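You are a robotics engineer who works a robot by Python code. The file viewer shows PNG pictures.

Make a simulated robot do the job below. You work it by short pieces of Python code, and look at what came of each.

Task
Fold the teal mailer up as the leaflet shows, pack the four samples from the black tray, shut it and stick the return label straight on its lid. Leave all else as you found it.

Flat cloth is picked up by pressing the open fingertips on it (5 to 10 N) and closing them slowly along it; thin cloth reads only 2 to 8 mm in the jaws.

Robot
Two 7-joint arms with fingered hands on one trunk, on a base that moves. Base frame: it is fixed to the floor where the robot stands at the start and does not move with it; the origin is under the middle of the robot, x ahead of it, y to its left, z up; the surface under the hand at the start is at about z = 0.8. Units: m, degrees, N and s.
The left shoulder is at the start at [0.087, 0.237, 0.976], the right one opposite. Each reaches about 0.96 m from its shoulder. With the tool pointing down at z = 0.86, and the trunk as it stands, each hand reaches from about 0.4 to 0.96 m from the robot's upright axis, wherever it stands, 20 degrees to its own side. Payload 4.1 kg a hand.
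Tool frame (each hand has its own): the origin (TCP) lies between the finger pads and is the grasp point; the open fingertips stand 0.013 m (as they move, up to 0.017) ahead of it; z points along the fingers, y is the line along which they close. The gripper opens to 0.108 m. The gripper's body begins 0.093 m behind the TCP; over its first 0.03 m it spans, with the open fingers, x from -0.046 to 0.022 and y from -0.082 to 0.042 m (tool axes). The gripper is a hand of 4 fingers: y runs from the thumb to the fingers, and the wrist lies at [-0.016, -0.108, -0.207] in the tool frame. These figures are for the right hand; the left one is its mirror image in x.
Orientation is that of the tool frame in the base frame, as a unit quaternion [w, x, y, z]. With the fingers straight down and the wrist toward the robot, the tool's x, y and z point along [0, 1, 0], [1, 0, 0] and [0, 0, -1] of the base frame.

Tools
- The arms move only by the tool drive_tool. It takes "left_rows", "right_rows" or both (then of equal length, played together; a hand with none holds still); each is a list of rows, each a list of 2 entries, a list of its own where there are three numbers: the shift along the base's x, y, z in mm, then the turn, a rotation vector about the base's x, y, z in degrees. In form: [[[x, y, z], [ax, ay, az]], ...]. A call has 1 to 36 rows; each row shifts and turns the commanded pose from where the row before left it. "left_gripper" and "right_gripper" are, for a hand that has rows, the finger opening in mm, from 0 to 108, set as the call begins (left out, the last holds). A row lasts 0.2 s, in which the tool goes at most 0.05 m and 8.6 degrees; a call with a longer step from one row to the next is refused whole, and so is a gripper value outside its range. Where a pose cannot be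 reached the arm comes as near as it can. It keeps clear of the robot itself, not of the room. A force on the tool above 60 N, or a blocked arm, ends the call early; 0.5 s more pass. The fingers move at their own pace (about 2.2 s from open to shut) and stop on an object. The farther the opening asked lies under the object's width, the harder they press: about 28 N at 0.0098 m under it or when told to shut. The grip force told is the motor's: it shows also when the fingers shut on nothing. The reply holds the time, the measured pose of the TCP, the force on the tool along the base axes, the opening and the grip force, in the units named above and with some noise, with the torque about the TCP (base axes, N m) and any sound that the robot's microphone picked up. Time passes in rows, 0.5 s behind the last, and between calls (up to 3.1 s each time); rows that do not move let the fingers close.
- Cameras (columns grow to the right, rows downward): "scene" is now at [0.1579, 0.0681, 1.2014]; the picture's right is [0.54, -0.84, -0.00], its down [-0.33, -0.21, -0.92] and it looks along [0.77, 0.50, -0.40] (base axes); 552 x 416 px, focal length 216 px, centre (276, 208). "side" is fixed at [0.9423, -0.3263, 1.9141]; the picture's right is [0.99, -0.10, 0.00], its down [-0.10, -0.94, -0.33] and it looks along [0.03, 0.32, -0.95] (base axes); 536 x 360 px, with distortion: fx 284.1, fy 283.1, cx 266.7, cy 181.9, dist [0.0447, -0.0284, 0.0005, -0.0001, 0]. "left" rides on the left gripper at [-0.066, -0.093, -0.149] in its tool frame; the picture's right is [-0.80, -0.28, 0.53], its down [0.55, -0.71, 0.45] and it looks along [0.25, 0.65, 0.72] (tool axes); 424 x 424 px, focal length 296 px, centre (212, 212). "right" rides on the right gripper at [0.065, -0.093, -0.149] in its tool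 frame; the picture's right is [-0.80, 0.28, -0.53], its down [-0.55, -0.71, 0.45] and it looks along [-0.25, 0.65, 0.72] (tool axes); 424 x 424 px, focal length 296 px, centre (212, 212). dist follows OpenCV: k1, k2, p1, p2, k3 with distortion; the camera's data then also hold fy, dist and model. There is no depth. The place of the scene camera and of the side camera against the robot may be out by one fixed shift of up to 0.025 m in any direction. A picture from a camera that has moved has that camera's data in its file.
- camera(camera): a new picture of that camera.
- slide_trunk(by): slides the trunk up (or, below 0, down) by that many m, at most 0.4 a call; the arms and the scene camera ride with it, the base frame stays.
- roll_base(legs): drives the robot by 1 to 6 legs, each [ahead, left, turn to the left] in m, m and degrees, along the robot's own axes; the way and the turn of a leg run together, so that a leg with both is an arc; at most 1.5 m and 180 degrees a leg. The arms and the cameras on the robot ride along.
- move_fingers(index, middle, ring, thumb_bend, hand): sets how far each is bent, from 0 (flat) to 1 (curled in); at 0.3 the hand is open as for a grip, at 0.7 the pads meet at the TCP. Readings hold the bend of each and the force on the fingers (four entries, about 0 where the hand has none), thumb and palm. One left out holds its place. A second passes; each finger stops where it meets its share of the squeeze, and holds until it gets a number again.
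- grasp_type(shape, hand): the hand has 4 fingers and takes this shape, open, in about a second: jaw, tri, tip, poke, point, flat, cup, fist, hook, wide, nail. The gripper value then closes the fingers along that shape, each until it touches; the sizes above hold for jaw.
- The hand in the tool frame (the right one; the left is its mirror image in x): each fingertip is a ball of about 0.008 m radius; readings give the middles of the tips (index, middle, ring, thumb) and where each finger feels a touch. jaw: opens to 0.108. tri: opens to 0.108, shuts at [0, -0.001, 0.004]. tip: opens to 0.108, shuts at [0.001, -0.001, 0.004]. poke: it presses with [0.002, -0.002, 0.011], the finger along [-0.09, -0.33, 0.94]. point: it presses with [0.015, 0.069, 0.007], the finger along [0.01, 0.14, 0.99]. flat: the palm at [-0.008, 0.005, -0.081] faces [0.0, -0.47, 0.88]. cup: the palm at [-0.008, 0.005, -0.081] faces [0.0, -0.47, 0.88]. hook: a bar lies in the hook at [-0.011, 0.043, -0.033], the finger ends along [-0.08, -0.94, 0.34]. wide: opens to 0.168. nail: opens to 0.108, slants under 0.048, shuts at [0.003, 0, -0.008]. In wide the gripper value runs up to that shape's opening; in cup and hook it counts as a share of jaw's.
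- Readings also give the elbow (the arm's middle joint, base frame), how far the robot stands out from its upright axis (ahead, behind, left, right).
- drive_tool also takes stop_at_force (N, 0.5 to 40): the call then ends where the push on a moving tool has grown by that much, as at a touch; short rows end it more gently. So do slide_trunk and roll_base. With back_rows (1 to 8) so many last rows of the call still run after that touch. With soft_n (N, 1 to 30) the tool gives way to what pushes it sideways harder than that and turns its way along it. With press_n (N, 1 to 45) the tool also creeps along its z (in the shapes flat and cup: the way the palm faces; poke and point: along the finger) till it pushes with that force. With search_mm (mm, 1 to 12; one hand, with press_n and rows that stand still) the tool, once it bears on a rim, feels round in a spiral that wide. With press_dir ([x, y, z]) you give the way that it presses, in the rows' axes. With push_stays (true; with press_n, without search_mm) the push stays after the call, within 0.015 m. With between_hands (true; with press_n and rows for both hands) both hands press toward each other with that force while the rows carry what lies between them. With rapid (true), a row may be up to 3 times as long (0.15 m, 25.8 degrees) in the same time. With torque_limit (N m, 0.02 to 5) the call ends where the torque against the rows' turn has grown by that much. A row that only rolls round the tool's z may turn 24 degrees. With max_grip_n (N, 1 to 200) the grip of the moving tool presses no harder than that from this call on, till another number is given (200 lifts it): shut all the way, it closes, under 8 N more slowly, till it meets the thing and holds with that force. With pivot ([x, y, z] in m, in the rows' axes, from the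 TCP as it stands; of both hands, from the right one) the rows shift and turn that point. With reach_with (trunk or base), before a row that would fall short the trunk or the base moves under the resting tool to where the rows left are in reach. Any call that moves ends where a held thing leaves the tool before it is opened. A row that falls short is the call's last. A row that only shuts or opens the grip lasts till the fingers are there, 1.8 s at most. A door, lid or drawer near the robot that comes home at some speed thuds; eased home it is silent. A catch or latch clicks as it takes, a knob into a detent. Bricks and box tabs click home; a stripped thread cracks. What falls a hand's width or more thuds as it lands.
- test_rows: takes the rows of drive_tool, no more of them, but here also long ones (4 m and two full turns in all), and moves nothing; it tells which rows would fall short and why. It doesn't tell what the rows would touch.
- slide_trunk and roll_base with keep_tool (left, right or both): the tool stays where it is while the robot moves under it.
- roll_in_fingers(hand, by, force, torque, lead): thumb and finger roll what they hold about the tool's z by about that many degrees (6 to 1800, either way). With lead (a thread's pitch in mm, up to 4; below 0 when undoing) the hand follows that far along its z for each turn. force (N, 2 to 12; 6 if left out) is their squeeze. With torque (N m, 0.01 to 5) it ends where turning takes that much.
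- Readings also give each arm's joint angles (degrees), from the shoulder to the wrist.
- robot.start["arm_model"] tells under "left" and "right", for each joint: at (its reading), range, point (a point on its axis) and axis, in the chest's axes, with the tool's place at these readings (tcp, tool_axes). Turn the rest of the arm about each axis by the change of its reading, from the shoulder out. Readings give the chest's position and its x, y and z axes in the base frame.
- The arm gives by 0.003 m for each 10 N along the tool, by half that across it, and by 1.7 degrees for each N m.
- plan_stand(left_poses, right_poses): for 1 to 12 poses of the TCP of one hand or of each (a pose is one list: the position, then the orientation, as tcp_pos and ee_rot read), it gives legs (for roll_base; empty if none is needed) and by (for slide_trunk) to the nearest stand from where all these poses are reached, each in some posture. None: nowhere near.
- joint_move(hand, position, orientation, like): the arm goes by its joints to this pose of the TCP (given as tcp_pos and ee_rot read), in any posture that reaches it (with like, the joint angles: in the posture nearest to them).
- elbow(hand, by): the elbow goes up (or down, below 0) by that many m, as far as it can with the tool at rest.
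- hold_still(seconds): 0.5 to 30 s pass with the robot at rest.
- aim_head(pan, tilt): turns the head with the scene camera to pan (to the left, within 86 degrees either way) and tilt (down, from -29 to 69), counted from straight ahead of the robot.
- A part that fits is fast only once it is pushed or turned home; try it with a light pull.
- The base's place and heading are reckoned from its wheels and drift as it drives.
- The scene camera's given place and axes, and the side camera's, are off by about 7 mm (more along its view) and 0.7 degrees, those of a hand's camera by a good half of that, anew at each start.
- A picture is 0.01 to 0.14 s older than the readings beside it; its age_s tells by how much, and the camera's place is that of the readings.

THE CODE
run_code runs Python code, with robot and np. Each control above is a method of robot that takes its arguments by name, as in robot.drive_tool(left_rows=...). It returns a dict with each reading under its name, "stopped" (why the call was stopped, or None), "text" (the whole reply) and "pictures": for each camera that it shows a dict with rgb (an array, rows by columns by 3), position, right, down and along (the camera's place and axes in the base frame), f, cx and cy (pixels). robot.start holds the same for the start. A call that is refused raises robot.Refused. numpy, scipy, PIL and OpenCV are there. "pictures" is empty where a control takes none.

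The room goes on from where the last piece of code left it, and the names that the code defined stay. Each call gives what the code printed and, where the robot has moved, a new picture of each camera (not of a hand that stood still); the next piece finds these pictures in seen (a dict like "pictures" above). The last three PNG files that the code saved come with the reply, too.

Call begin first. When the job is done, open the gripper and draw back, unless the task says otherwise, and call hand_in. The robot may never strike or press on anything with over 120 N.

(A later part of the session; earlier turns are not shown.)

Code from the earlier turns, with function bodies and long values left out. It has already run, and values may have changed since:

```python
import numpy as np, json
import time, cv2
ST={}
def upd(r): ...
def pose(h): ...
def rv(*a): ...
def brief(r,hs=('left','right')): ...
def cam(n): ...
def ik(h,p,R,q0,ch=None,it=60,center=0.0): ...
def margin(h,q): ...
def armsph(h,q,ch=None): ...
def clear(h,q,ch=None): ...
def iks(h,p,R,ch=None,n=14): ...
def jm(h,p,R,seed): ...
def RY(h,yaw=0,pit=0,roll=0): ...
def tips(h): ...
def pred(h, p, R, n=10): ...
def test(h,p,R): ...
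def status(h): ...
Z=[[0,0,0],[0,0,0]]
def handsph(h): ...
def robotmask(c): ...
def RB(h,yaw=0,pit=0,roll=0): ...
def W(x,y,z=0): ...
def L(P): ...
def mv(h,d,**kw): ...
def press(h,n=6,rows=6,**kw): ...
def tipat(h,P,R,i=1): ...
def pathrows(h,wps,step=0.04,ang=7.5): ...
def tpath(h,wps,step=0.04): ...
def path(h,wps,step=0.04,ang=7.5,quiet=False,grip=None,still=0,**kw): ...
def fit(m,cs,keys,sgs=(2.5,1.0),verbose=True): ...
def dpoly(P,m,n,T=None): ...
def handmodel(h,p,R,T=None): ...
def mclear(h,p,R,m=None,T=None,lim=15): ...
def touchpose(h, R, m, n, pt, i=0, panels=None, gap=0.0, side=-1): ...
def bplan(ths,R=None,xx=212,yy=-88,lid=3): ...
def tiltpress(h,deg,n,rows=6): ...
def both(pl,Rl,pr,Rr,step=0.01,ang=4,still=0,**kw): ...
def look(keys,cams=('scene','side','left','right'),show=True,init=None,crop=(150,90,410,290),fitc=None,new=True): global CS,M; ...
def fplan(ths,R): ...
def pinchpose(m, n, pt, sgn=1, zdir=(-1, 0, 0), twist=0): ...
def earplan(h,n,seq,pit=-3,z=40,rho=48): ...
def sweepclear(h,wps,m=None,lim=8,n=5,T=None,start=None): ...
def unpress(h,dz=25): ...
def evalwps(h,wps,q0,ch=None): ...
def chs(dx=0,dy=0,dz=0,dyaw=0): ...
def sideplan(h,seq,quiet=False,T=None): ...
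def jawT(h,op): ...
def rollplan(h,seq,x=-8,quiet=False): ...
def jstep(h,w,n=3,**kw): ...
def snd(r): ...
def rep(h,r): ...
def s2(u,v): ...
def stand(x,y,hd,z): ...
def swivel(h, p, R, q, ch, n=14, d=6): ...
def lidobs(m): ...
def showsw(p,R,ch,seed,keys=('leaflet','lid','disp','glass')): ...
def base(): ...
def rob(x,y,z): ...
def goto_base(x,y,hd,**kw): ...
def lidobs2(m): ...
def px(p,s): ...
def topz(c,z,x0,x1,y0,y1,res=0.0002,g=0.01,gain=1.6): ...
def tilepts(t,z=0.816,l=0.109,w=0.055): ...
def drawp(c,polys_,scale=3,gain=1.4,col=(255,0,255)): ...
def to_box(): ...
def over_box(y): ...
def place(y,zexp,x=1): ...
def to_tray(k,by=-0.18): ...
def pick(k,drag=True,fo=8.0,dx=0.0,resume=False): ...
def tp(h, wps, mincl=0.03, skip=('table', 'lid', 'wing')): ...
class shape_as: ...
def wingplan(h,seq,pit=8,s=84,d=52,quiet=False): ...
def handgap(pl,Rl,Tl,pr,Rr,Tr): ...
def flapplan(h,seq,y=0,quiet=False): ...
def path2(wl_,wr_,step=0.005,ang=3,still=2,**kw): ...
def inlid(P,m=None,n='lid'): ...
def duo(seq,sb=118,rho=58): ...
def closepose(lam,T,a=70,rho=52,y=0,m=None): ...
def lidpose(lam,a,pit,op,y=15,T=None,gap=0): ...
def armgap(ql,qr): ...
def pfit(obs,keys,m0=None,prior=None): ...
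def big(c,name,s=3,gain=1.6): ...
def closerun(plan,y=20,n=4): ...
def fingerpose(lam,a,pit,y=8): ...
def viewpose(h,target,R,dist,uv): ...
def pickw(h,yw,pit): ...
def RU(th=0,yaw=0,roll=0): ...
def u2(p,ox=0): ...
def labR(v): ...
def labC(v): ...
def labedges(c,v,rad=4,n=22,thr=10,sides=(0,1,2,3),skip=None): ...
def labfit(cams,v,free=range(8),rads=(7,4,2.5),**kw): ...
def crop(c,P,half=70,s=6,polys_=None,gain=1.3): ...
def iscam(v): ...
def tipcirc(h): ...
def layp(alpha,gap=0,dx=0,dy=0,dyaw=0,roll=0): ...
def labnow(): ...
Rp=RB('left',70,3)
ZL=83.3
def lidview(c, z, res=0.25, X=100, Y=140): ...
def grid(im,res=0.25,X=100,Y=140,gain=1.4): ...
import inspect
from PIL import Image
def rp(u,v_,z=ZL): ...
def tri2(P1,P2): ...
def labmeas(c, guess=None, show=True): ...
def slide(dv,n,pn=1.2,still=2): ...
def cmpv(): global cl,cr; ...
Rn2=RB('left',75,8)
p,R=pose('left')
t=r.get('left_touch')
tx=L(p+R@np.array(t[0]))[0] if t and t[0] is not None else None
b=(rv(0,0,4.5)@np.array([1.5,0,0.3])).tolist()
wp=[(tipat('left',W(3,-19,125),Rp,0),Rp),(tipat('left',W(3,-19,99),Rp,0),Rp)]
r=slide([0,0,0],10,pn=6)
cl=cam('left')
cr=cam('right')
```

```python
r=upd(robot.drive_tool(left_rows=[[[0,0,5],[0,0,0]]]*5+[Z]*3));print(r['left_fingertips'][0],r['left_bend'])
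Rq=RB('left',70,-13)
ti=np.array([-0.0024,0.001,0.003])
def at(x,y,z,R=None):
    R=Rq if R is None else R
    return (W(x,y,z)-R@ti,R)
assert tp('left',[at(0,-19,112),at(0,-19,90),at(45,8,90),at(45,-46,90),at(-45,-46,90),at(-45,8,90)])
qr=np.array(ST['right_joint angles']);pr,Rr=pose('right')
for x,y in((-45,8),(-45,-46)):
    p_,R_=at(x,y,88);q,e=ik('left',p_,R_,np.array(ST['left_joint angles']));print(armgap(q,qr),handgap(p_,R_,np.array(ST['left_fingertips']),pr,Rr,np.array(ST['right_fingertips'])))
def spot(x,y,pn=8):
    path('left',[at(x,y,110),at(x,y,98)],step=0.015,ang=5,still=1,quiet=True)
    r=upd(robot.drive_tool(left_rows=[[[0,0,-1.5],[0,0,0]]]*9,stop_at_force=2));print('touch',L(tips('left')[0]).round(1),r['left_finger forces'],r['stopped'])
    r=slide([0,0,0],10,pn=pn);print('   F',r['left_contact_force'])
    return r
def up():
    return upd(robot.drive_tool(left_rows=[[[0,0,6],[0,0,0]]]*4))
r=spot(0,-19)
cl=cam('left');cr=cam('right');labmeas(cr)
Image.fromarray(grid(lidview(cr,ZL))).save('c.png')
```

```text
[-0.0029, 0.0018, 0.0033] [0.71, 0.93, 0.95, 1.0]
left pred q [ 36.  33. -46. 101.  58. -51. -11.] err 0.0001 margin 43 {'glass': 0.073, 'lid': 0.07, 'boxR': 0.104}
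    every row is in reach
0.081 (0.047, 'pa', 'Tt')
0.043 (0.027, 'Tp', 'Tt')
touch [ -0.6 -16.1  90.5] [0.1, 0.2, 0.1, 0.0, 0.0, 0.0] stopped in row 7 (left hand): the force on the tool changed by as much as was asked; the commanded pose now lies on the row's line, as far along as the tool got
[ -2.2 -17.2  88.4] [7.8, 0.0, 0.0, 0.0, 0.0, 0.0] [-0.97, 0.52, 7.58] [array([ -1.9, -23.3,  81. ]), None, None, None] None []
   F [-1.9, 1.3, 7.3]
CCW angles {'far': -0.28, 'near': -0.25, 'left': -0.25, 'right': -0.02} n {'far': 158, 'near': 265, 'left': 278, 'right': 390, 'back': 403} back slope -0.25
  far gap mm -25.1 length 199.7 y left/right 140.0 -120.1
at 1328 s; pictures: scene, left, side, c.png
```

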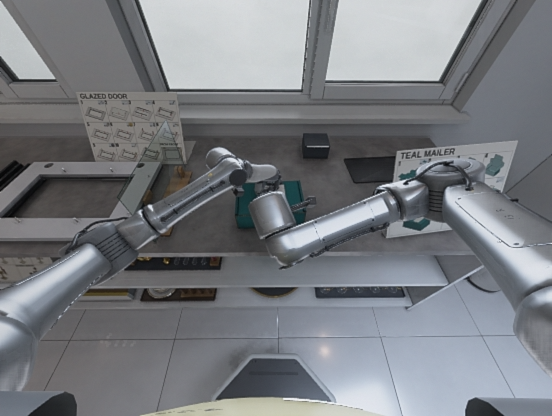

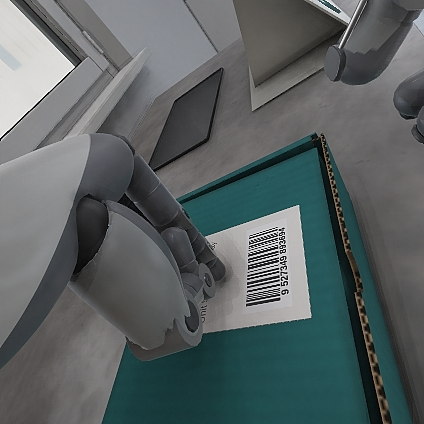

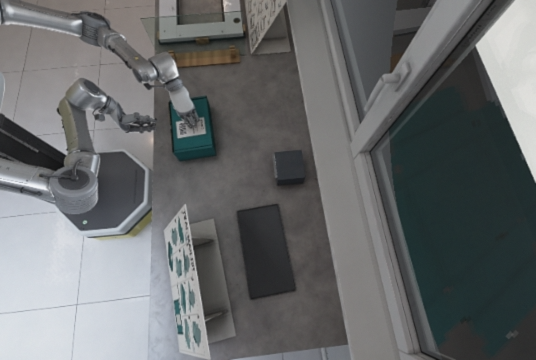

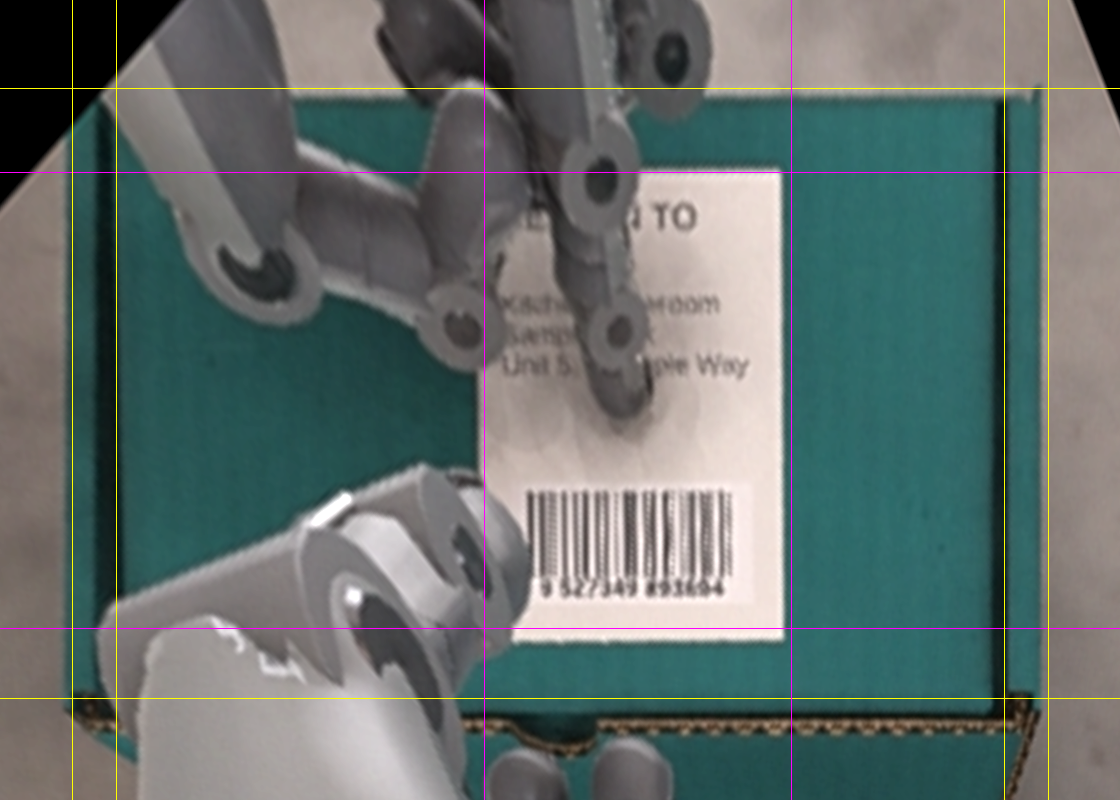

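```python
up()
for x,y in((44,9),(44,-43),(-42,-43),(-42,9)):
    r=spot(x,y);up()
path('left',[at(20,-19,125),at(60,-19,160)],step=0.015,quiet=True,still=2)
cl=cam('left');cr=cam('right');labmeas(cr);labmeas(cl)
Image.fromarray(grid(lidview(cl,ZL))).save('b.png')
Image.fromarray(grid(lidview(cr,ZL))).save('c.png')
```

```text
touch [43.  11.1 92.9] [1.0, 0.0, 0.0, 0.0, 0.0, 0.0] stopped in row 7 (left hand): the force on the tool changed by as much as was asked; the commanded pose now lies on the row's line, as far along as the tool got
[43.1 11.6 91.6] [7.8, 0.0, 0.0, 0.0, 0.1, 0.0] [-0.85, -0.65, 7.32] [array([41.6,  4.8, 84.3]), None, None, None] None []
   F [-1.0, -0.6, 8.3]
touch [ 43.4 -42.4  91.5] [1.0, 0.1, 0.1, 0.0, 0.0, 0.0] stopped in row 5 (left hand): the force on the tool changed by as much as was asked; the commanded pose now lies on the row's line, as far along as the tool got
[ 44.1 -42.3  91.6] [8.1, 0.1, 0.1, 0.0, 0.0, 0.1] [-1.47, 0.59, 7.48] [array([ 42.9, -48.1,  82.5]), None, None, None] None []
   F [-2.4, 0.2, 8.4]
touch [-41.5 -41.8  89.7] [0.4, 0.0, 0.1, 0.1, 0.0, 0.0] stopped in row 8 (left hand): the force on the tool changed by as much as was asked; the commanded pose now lies on the row's line, as far along as the tool got
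[-41.5 -42.4  87.9] [8.7, 0.0, 0.0, 0.0, 0.0, 0.0] [1.07, 0.6, 7.47] [array([-41.9, -49.4,  80.4]), None, None, None] None []
   F [-0.8, 1.7, 9.0]
touch [-41.9  12.3  88.2] [0.0, 0.0, 0.1, 0.0, 0.0, 0.0] stopped in row 9 (left hand): the force on the tool changed by as much as was asked; the commanded pose now lies on the row's line, as far along as the tool got
[-40.1  10.1  88.3] [8.2, 0.0, 0.0, 0.0, 0.0, 0.0] [-0.45, 1.11, 7.81] [array([-41.5,   4.4,  80.9]), None, None, None] None []
   F [-0.9, 1.9, 9.7]
CCW angles {'far': 0.24, 'near': 0.09, 'left': 0.71, 'right': 0.07} n {'far': 265, 'near': 263, 'left': 293, 'right': 390, 'back': 854} back slope -0.18
  far gap mm 17.3 length 118.1 y left/right 21.0 -55.4
Traceback (most recent call last):
  File "code248", line 5, in <module>
    cl=cam('left');cr=cam('right');labmeas(cr);labmeas(cl)
                                               ~~~~~~~^^^^
  File "code238", line 33, in labmeas
    out['near']=rans([(u,np.nonzero(m[:,u])[0].max()) for u in cols if m[:,u].any()])
                ~~~~^^^^^^^^^^^^^^^^^^^^^^^^^^^^^^^^^^^^^^^^^^^^^^^^^^^^^^^^^^^^^^^^^
  File "code238", line 29, in rans
    return np.polyfit(pts[best,0],pts[best,1],1),int(best.sum())
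           ~~~~~~~~~~^^^^^^^^^^^^^^^^^^^^^^^^^^^
TypeError: expected 1D vector for x
at 1361 s; pictures: scene, left, side
```

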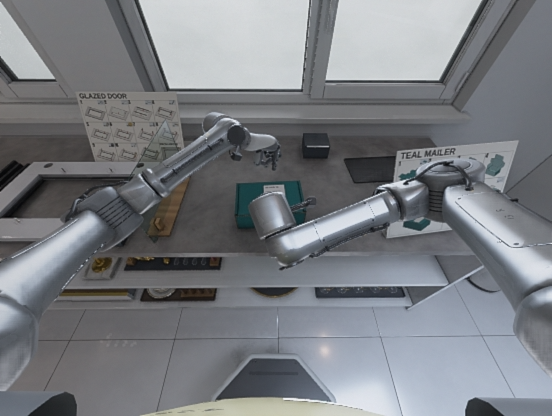

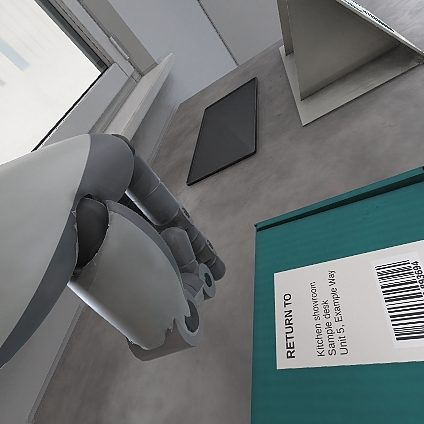

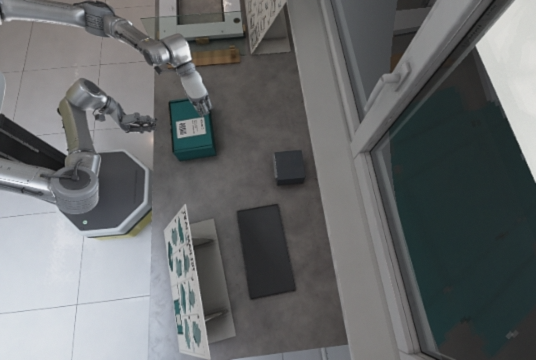

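```python
for y in (-16,12,-44):
    path('left',[at(48,y,115)],step=0.02,quiet=True)
    r=spot(48,y,pn=6)
    r=slide([-4,0,0],23,pn=6,still=1)
    up()
    c=cam('right')
path('left',[at(20,-19,125),at(60,-19,150,Rp)],step=0.015,ang=5,quiet=True,still=2)
cl=cam('left');cr=cam('right');labmeas(cr)
Image.fromarray(grid(lidview(cl,ZL))).save('b.png')
Image.fromarray(grid(lidview(cr,ZL))).save('c.png')
```

```text
touch [ 48.8 -15.9  90.6] [0.5, 0.1, 0.0, 0.0, 0.0, 0.0] stopped in row 6 (left hand): the force on the tool changed by as much as was asked; the commanded pose now lies on the row's line, as far along as the tool got
[ 48.5 -16.5  91. ] [6.9, 0.0, 0.0, 0.0, 0.0, 0.1] [-0.1, 1.35, 5.84] [array([ 48.3, -21.8,  82.6]), None, None, None] None []
   F [-0.5, 2.1, 7.0]
[-44.2 -15.6  88.8] [7.1, 0.0, 0.0, 0.0, 0.0, 0.0] None [array([-43.9, -21.4,  81.3]), None, None, None] None []
touch [49.4 12.2 90.6] [0.8, 0.0, 0.0, 0.0, 0.0, 0.0] stopped in row 7 (left hand): the force on the tool changed by as much as was asked; the commanded pose now lies on the row's line, as far along as the tool got
[49.5 12.2 90.3] [5.8, 0.1, 0.1, 0.0, 0.0, 0.0] [-0.83, -0.3, 5.28] [array([48. ,  7.2, 82.2]), None, None, None] None []
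   F [-0.5, -0.1, 5.7]
[-43.1  13.2  88.4] [6.0, 0.0, 0.0, 0.0, 0.0, 0.0] None [array([-42.9,   6.1,  81.4]), None, None, None] None []
touch [ 48.3 -42.2  91.3] [0.1, 0.0, 0.0, 0.0, 0.0, 0.0] stopped in row 7 (left hand): the force on the tool changed by as much as was asked; the commanded pose now lies on the row's line, as far along as the tool got
[ 47.8 -46.3  89.1] [6.3, 0.1, 0.1, 0.0, 0.0, 0.1] [-1.05, 0.9, 5.58] [array([ 49.1, -53.9,  82.7]), None, None, None] None []
   F [-0.9, 1.8, 6.3]
[-46.  -39.1  88. ] [5.8, 0.0, 0.0, 0.0, 0.0, 0.0] None [array([-47.5, -44.4,  80.1]), None, None, None] None []
CCW angles {'far': 0.14, 'near': 0.15, 'left': 0.76, 'right': 0.13} n {'far': 265, 'near': 264, 'left': 275, 'right': 390, 'back': 844} back slope -0.13
  far gap mm 17.3 length 118.1 y left/right 21.1 -55.2
at 1403 s; pictures: scene, left, side, b.png, c.png
```

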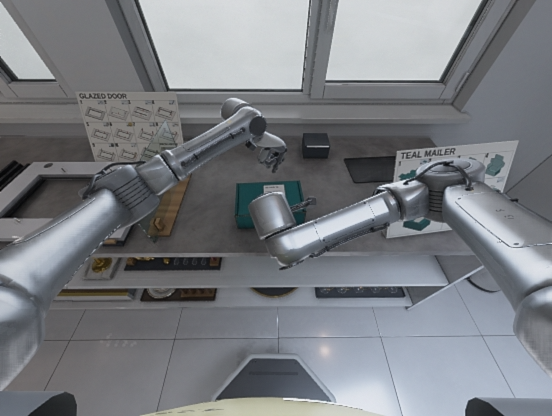

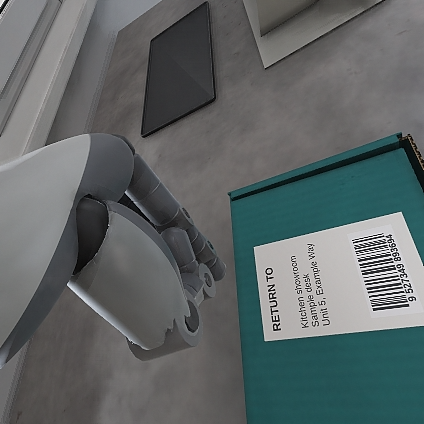

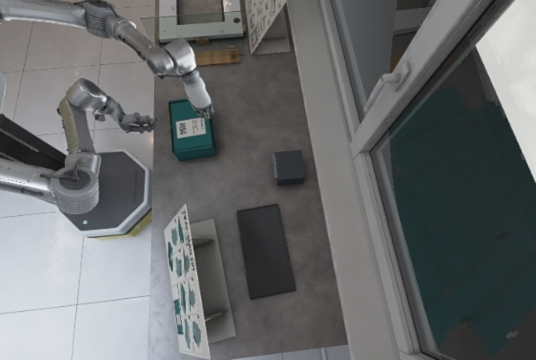

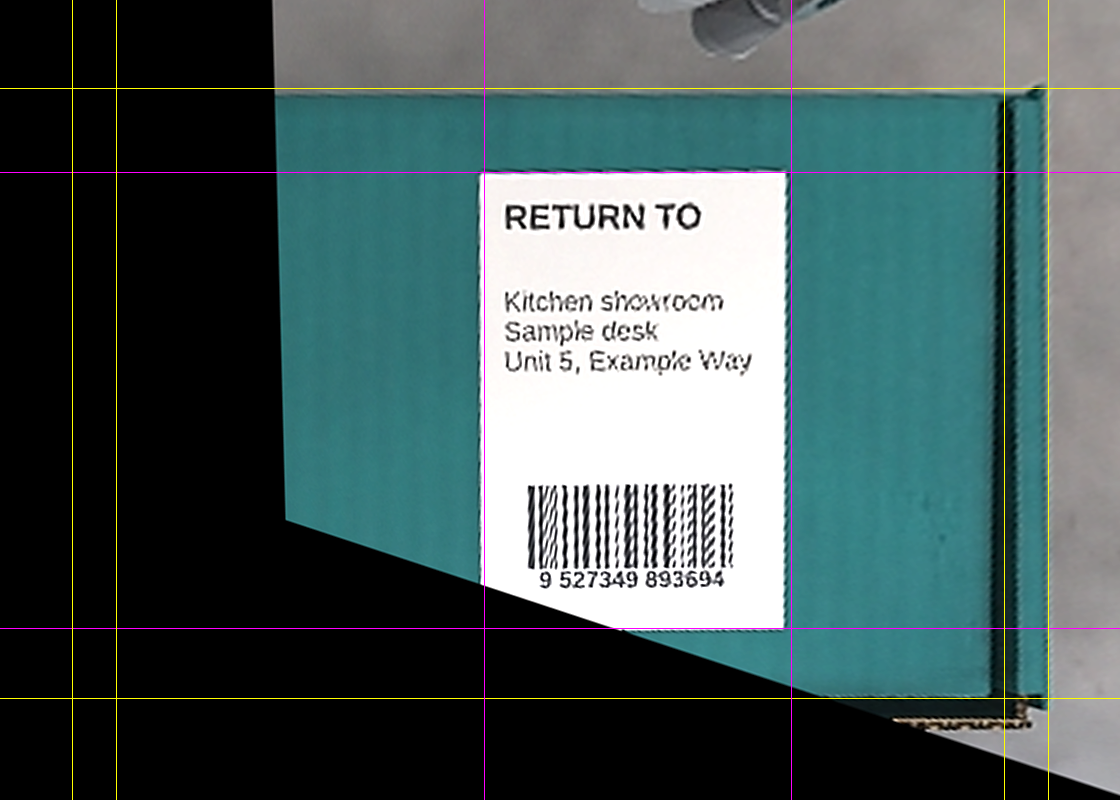

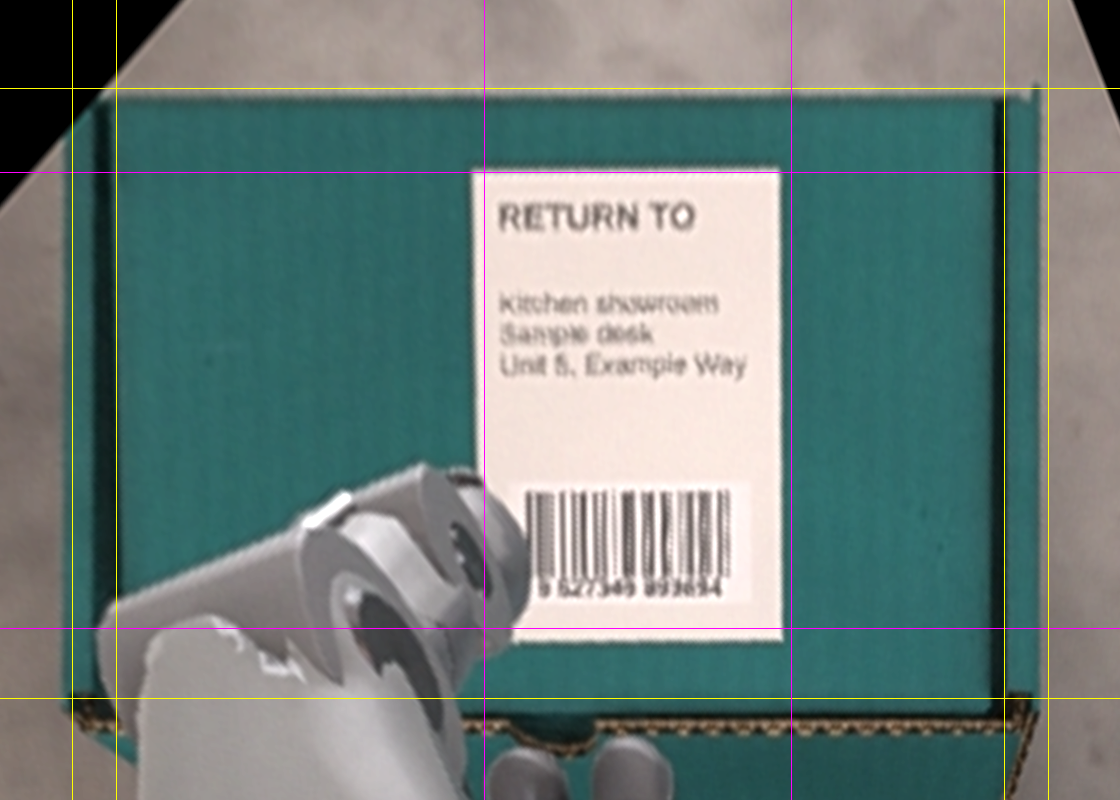

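```python
CR1=cr
p,R=pose('left');path('left',[(p+[0,0,0.005],R)],quiet=True)
r=upd(robot.grasp_type(shape='nail',hand='left'))
r=upd(robot.drive_tool(left_rows=[Z]*8,left_gripper=30));print(r['left_fingertips'])
wp=[(tipat('left',W(68,-22,120),Rn2,0),Rn2),(tipat('left',W(68,-22,99),Rn2,0),Rn2)]
assert tp('left',wp)
r=path('left',wp,step=0.012,ang=4,still=3,stop_at_force=4);print([L(t).round(1) for t in tips('left')])
for k in range(10):
    if r['left_finger forces'][0]>0.25: break
    r=upd(robot.drive_tool(left_rows=[[[0,0,-1],[0,0,0]]]+[Z]*3))
r=slide([0,0,0],3)
p,R=pose('left');t=r.get('left_touch')
tx=L(p+R@np.array(t[0]))[0] if t and t[0] is not None else L(tips('left')[0])[0]-4.5
print('touch x',tx)
slide([-0.7,0,0],max(1,int(round((tx-56.5)/0.7))))
cr=cam('right');labmeas(cr)
slide([-0.7,0,0],4)
cl=cam('left');cr=cam('right');labmeas(cr)
a=lidview(CR1,ZL);b=lidview(cr,ZL)
Image.fromarray(np.clip(np.dstack([a[...,0],b[...,0],b[...,0]])*1.1,0,255).astype(np.uint8)).save('c.png')
Image.fromarray(grid(lidview(cl,ZL))).save('b.png')
```

```text
[[-0.0011, 0.0214, -0.0072], [0.0097, -0.0046, -0.0514], [0.027, -0.0072, -0.0603], [0.0001, -0.0226, -0.0092]]
left pred q [ 60.  20. -51.  64.  70. -66. -26.] err 0.0001 margin 43 {'glass': 0.114, 'lid': 0.068, 'boxR': 0.109}
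    every row is in reach
left p [0.7501 0.309  0.8956] F [-0.1, 0.5, -0.1] op 0.03 gf 0.1 ff [0.0, 0.1, 0.0, 0.1, 0.1, 0.0]
  TXT: left joints allow a turn about the tool's z of: [20.0, -120.0]
  err mm [ 0.7 -0.   0.8] deg [-0.4  0.   0.1] meanF [-0.3, -0.41, -0.13] touch None
[array([ 68.7, -22. ,  99.9]), array([ 74.1,   0. , 147.1]), array([ 90.5,   5.9, 156.2]), array([ 58.6,  20.1, 107.7])]
[ 68.7 -23.9  91.9] [2.8, 0.1, 0.0, 0.0, 0.0, 0.1] [-0.01, 0.19, 1.19] [array([ 64.3, -21. ,  84.7]), None, None, None] None []
touch x 64.33704898229054
[ 61.4 -24.4  92.4] [2.7, 0.0, 0.0, 0.0, 0.1, 0.1] [0.81, -0.15, 2.77] [array([ 56.2, -21.7,  83.6]), None, None, None] None []
CCW angles {'far': -0.48, 'near': 0.04, 'left': 0.3, 'right': 0.21} n {'far': 152, 'near': 263, 'left': 292, 'right': 390, 'back': 403} back slope -0.14
  far gap mm 17.8 length 117.4 y left/right 20.8 -55.5
[ 58.3 -24.9  92.3] [3.7, 0.1, 0.0, 0.0, 0.1, 0.0] [2.53, 0.24, 1.77] [array([ 54.3, -22.9,  84.2]), None, None, None] None []
CCW angles {'far': 0.09, 'near': -0.05, 'left': 0.22, 'right': 0.06} n {'far': 188, 'near': 265, 'left': 291, 'right': 390, 'back': 383} back slope 0.26
  far gap mm 17.8 length 117.5 y left/right 20.7 -55.6
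at 1424 s; pictures: scene, left, side, c.png, b.png
```

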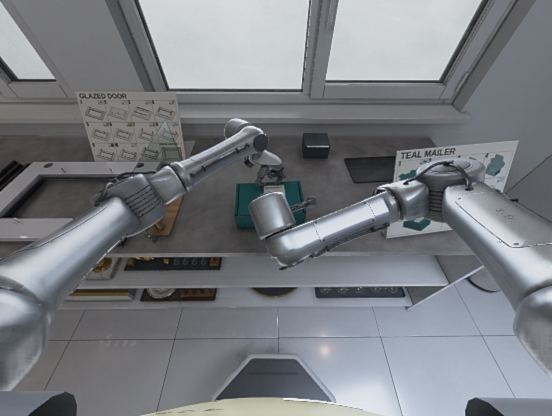

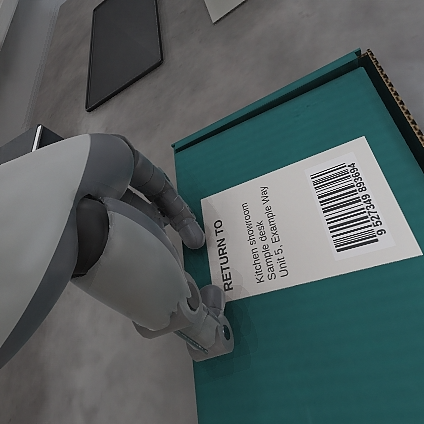

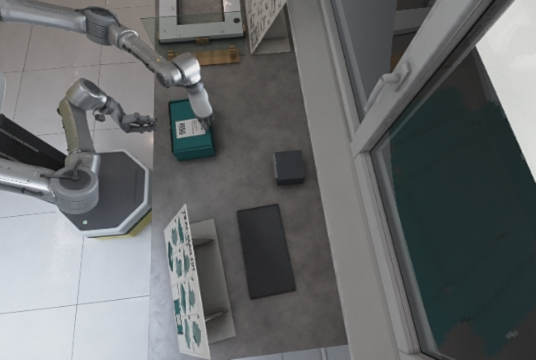

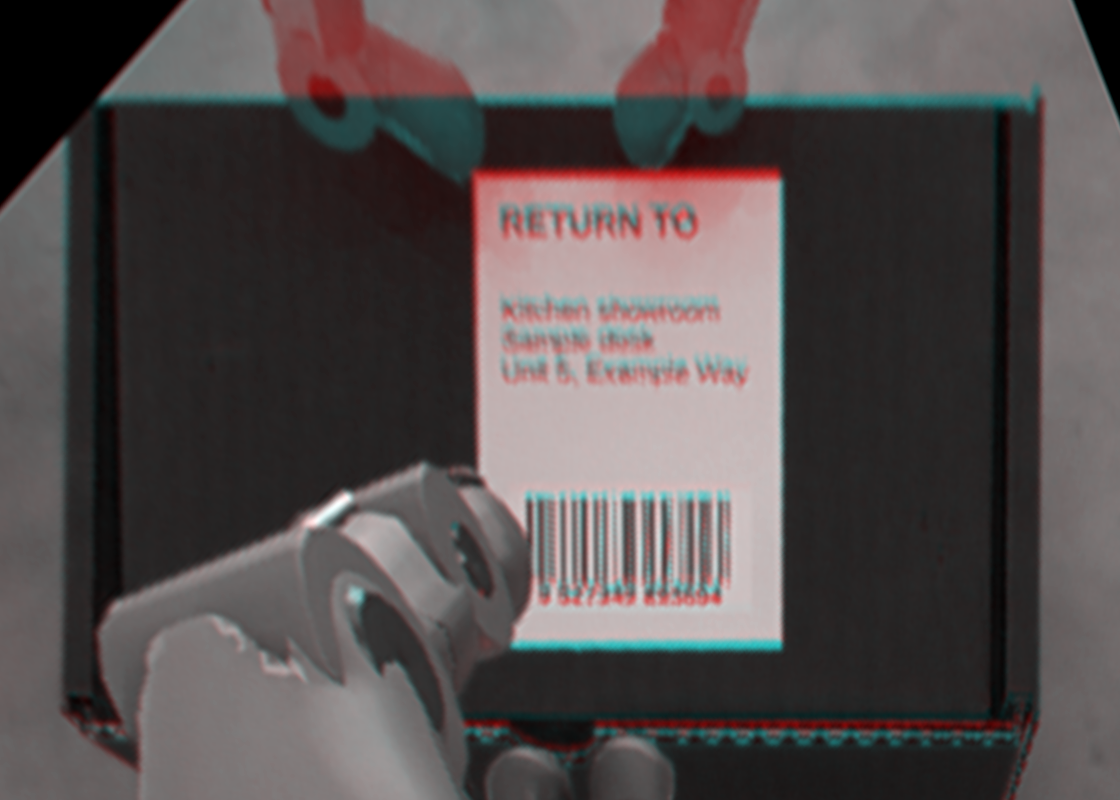

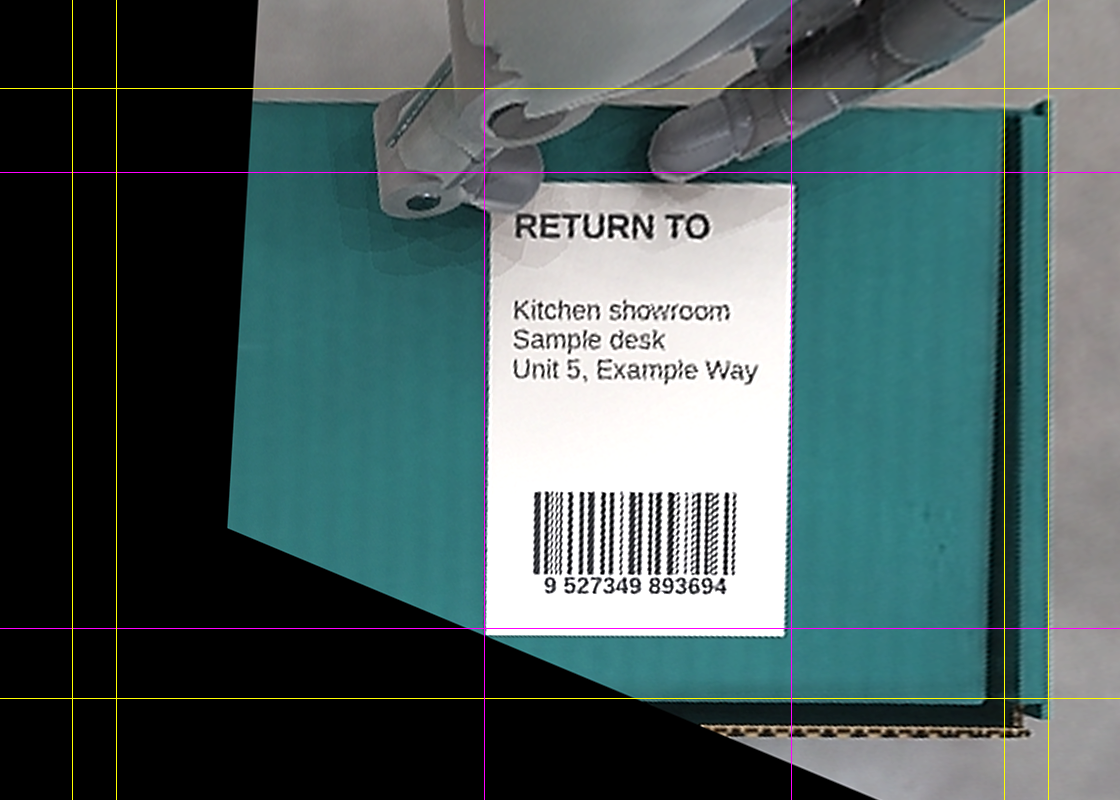

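```python
b=(rv(0,0,4.5)@np.array([2,0,0.4])).tolist()
r=upd(robot.drive_tool(left_rows=[[b,[0,0,0]]]*3+[Z]+[[[0,0,4],[0,0,0]]]+[[[0,0,15],[0,0,0]]]*5));brief(r,('left',))
r=upd(robot.grasp_type(shape='jaw',hand='left'));brief(r,('left',))
p,R=pose('right')
wp=[(p+[-0.03,0,0.04],R)]
assert tp('right',wp)
r=path('right',wp,step=0.015,grip=108,still=8)
cl=cam('left');cr=cam('right')
Image.fromarray(cv2.resize(np.clip(cr['rgb']*1.3,0,255).astype(np.uint8),None,fx=2.4,fy=2.4,interpolation=cv2.INTER_CUBIC)).save('a.png')
Image.fromarray(grid(lidview(cl,ZL))).save('b.png')
Image.fromarray(grid(lidview(cr,ZL))).save('c.png')
print(status('left'),status('right'))
print(robot.start['left_tcp_pos'],robot.start['right_tcp_pos'],robot.start['left_ee_rot'],robot.start['right_ee_rot'],robot.start['left_joint angles'],robot.start['right_joint angles'])
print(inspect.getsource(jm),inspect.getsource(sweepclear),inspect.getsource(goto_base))
```

```text
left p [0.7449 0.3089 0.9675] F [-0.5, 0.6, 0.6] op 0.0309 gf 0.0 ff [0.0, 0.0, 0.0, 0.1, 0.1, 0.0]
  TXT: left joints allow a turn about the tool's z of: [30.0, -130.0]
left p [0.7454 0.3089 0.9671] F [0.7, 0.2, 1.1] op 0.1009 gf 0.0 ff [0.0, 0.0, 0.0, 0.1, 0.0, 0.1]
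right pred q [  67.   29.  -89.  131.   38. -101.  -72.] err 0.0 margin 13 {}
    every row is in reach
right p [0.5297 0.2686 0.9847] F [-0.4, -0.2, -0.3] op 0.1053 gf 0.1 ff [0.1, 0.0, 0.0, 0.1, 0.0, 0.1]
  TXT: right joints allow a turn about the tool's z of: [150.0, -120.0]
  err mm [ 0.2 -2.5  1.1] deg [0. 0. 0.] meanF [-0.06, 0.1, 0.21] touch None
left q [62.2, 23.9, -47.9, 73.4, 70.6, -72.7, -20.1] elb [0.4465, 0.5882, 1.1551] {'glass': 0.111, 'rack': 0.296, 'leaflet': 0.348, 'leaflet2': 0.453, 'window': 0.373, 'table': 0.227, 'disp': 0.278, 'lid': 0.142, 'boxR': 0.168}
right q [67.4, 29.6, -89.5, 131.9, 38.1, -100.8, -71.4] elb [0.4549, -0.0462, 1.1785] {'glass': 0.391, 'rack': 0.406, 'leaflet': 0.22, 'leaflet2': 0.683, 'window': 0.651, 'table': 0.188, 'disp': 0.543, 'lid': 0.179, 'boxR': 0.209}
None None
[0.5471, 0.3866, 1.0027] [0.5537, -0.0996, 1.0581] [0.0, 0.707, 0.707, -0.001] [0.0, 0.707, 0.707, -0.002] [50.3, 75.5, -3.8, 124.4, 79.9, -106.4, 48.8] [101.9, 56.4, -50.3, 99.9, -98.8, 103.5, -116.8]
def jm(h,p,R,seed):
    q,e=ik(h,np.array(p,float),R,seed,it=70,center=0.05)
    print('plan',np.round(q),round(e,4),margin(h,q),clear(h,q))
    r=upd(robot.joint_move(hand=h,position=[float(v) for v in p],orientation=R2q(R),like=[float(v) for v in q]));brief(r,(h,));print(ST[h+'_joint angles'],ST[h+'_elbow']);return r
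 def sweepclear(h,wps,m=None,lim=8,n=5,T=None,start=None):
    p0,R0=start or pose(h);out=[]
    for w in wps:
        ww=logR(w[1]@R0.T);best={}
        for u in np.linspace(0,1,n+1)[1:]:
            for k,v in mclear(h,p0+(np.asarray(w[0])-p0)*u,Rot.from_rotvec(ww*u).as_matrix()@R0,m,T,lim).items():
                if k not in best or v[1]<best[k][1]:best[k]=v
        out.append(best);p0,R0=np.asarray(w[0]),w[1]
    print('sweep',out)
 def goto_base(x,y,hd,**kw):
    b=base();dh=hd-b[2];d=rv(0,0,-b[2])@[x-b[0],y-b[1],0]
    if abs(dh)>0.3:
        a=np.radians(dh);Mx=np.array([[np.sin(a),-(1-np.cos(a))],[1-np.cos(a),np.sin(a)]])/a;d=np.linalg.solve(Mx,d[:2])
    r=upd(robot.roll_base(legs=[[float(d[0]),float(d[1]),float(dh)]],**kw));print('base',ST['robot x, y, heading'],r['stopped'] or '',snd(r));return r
at 1430 s; pictures: scene, right, left, side, a.png, b.png, c.png
```

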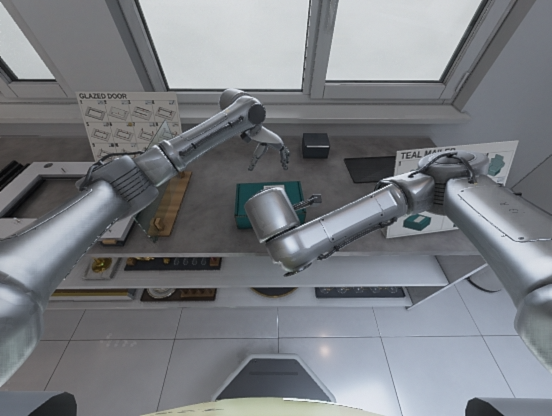

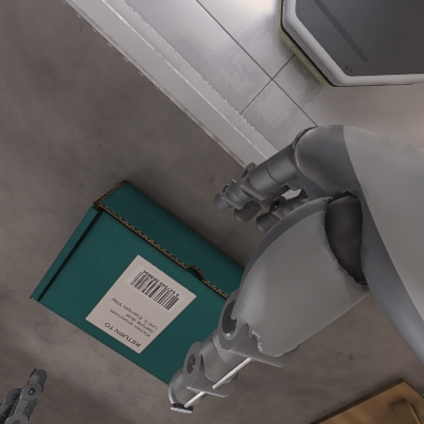

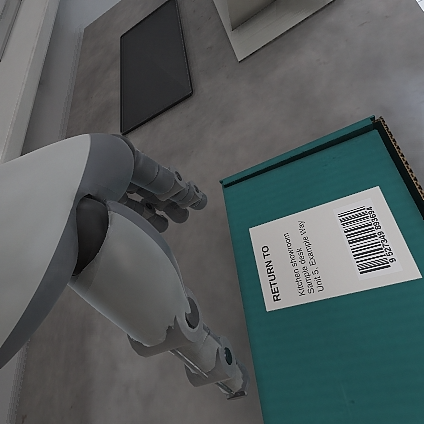

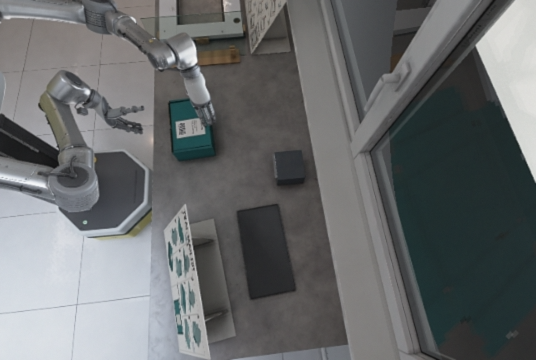

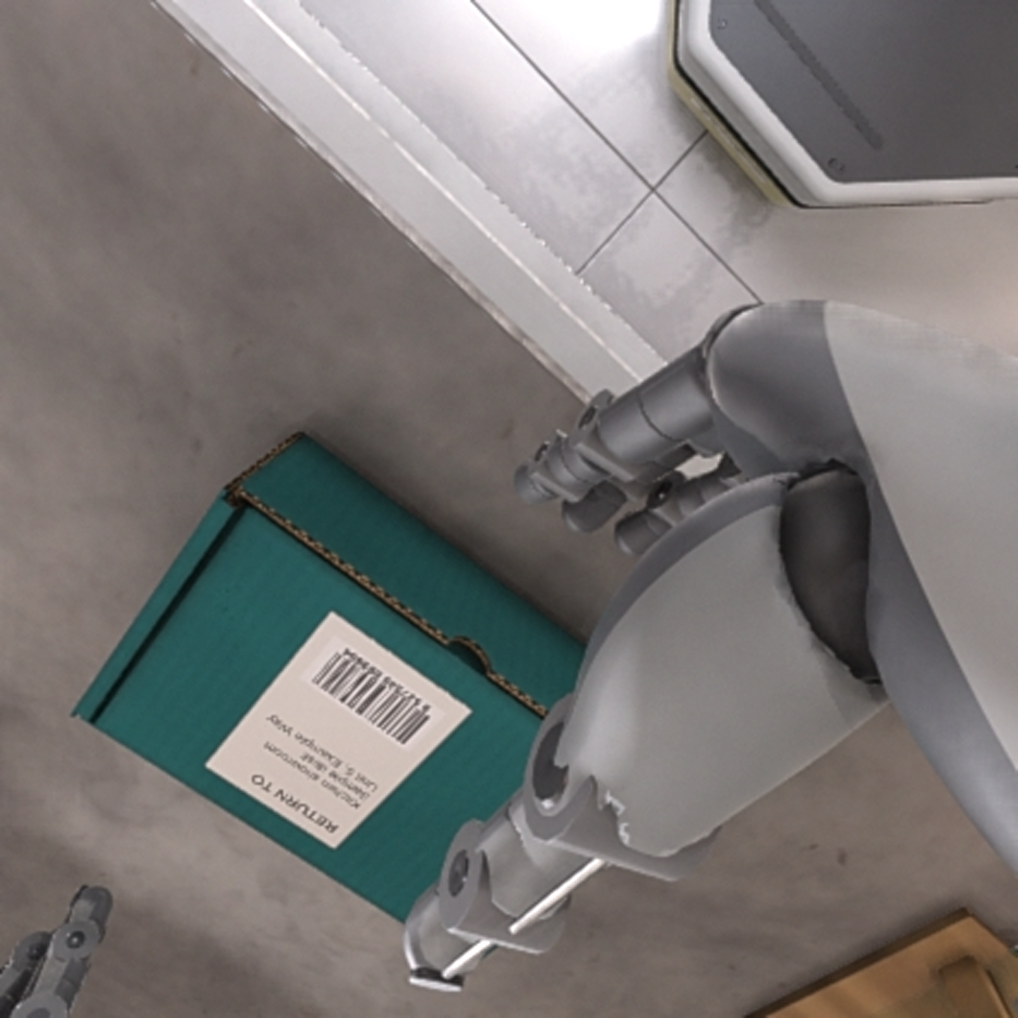

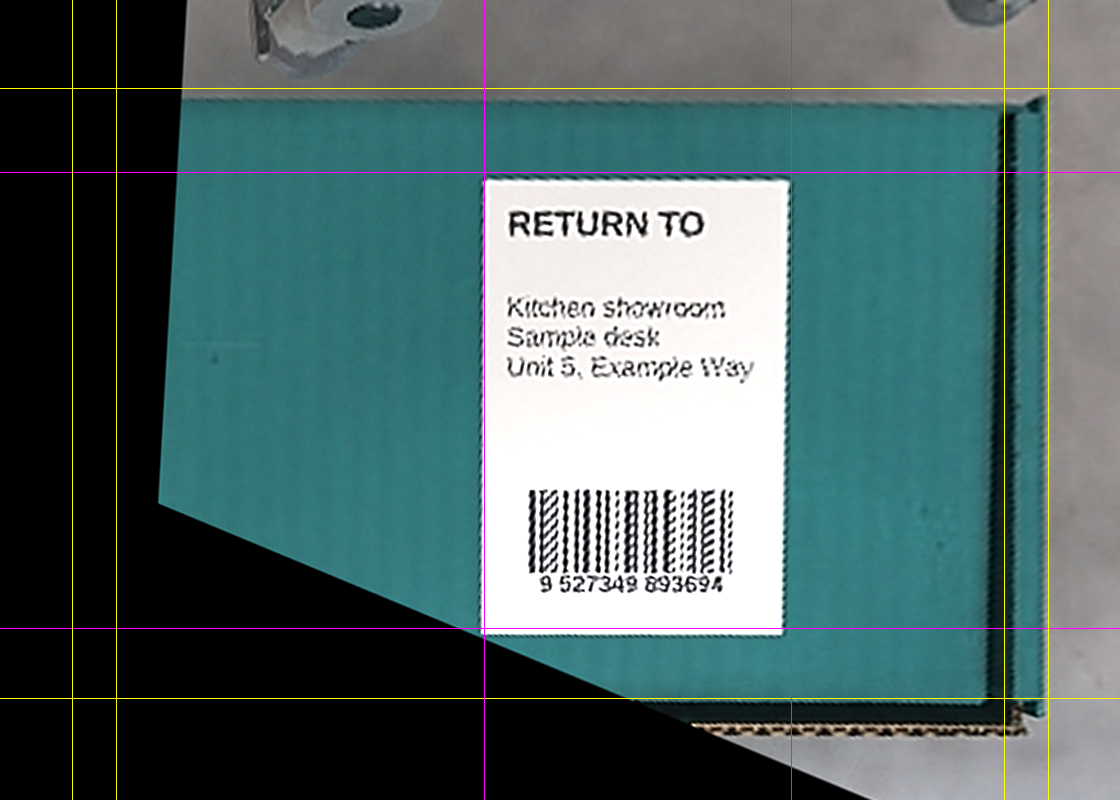

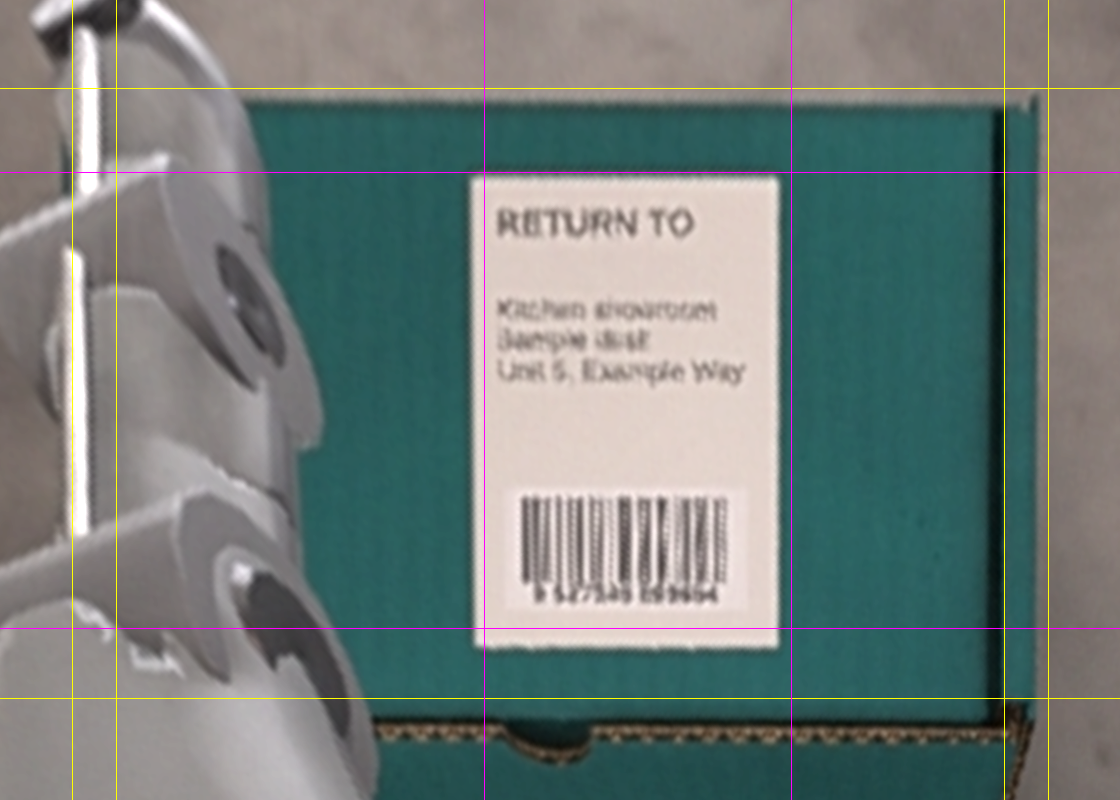

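```python
r=upd(robot.slide_trunk(by=0.10));print(r['stopped'],snd(r),pose('left')[0],pose('right')[0])
p,R=pose('left')
wp=[(p+[-0.06,0.10,0.04],R)]
if tp('left',wp,mincl=0.06): r=path('left',wp,step=0.025,grip=108)
r=upd(robot.roll_base(legs=[[-0.14,0,0]]));print(r['stopped'],snd(r),ST['robot x, y, heading'],pose('left')[0],pose('right')[0])
r=upd(robot.hold_still(seconds=5));print(snd(r))
cd=cam('side');cs=cam('scene');cl=cam('left');cr=cam('right')
s0=robot.start['pictures']['side']['rgb']
im=np.vstack([s0,cd['rgb']])
Image.fromarray(cv2.resize(np.clip(im*1.3,0,255).astype(np.uint8),None,fx=2,fy=2,interpolation=cv2.INTER_CUBIC)).save('a.png')
g0=s0.mean(axis=2);g1=cd['rgb'].mean(axis=2);g1=g1*np.median(g0[:,230:])/np.median(g1[:,230:])
Image.fromarray(cv2.resize(np.clip(np.dstack([g0,g1,g1])*1.5,0,255).astype(np.uint8)[:,100:380],None,fx=3.5,fy=3.5,interpolation=cv2.INTER_CUBIC)).save('b.png')
Image.fromarray(cv2.resize(np.clip(cs['rgb']*1.3,0,255).astype(np.uint8),None,fx=2.4,fy=2.4,interpolation=cv2.INTER_CUBIC)).save('c.png')
```

```text
None [] [0.7464 0.3088 1.0663] [0.5293 0.2687 1.0829]
left pred q [ 54.  40. -43.  96.  75. -78. -16.] err 0.0 margin 37 {}
    every row is in reach
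left p [0.685  0.4097 1.1054] F [-0.1, 0.2, 0.4] op 0.1049 gf 0.2 ff [0.0, 0.1, 0.0, 0.1, 0.0, 0.2]
  TXT: left joints allow a turn about the tool's z of: [150.0, -100.0]
  err mm [-1.4  0.9 -0.9] deg [-0.1 -0.2 -0. ] meanF None touch None
None [] [-0.1232, 0.2795, 0.1] [0.544  0.4126 1.1085] [0.3898 0.2721 1.0847]
[]
at 1440 s; pictures: scene, right, left, side, a.png, b.png, c.png
```

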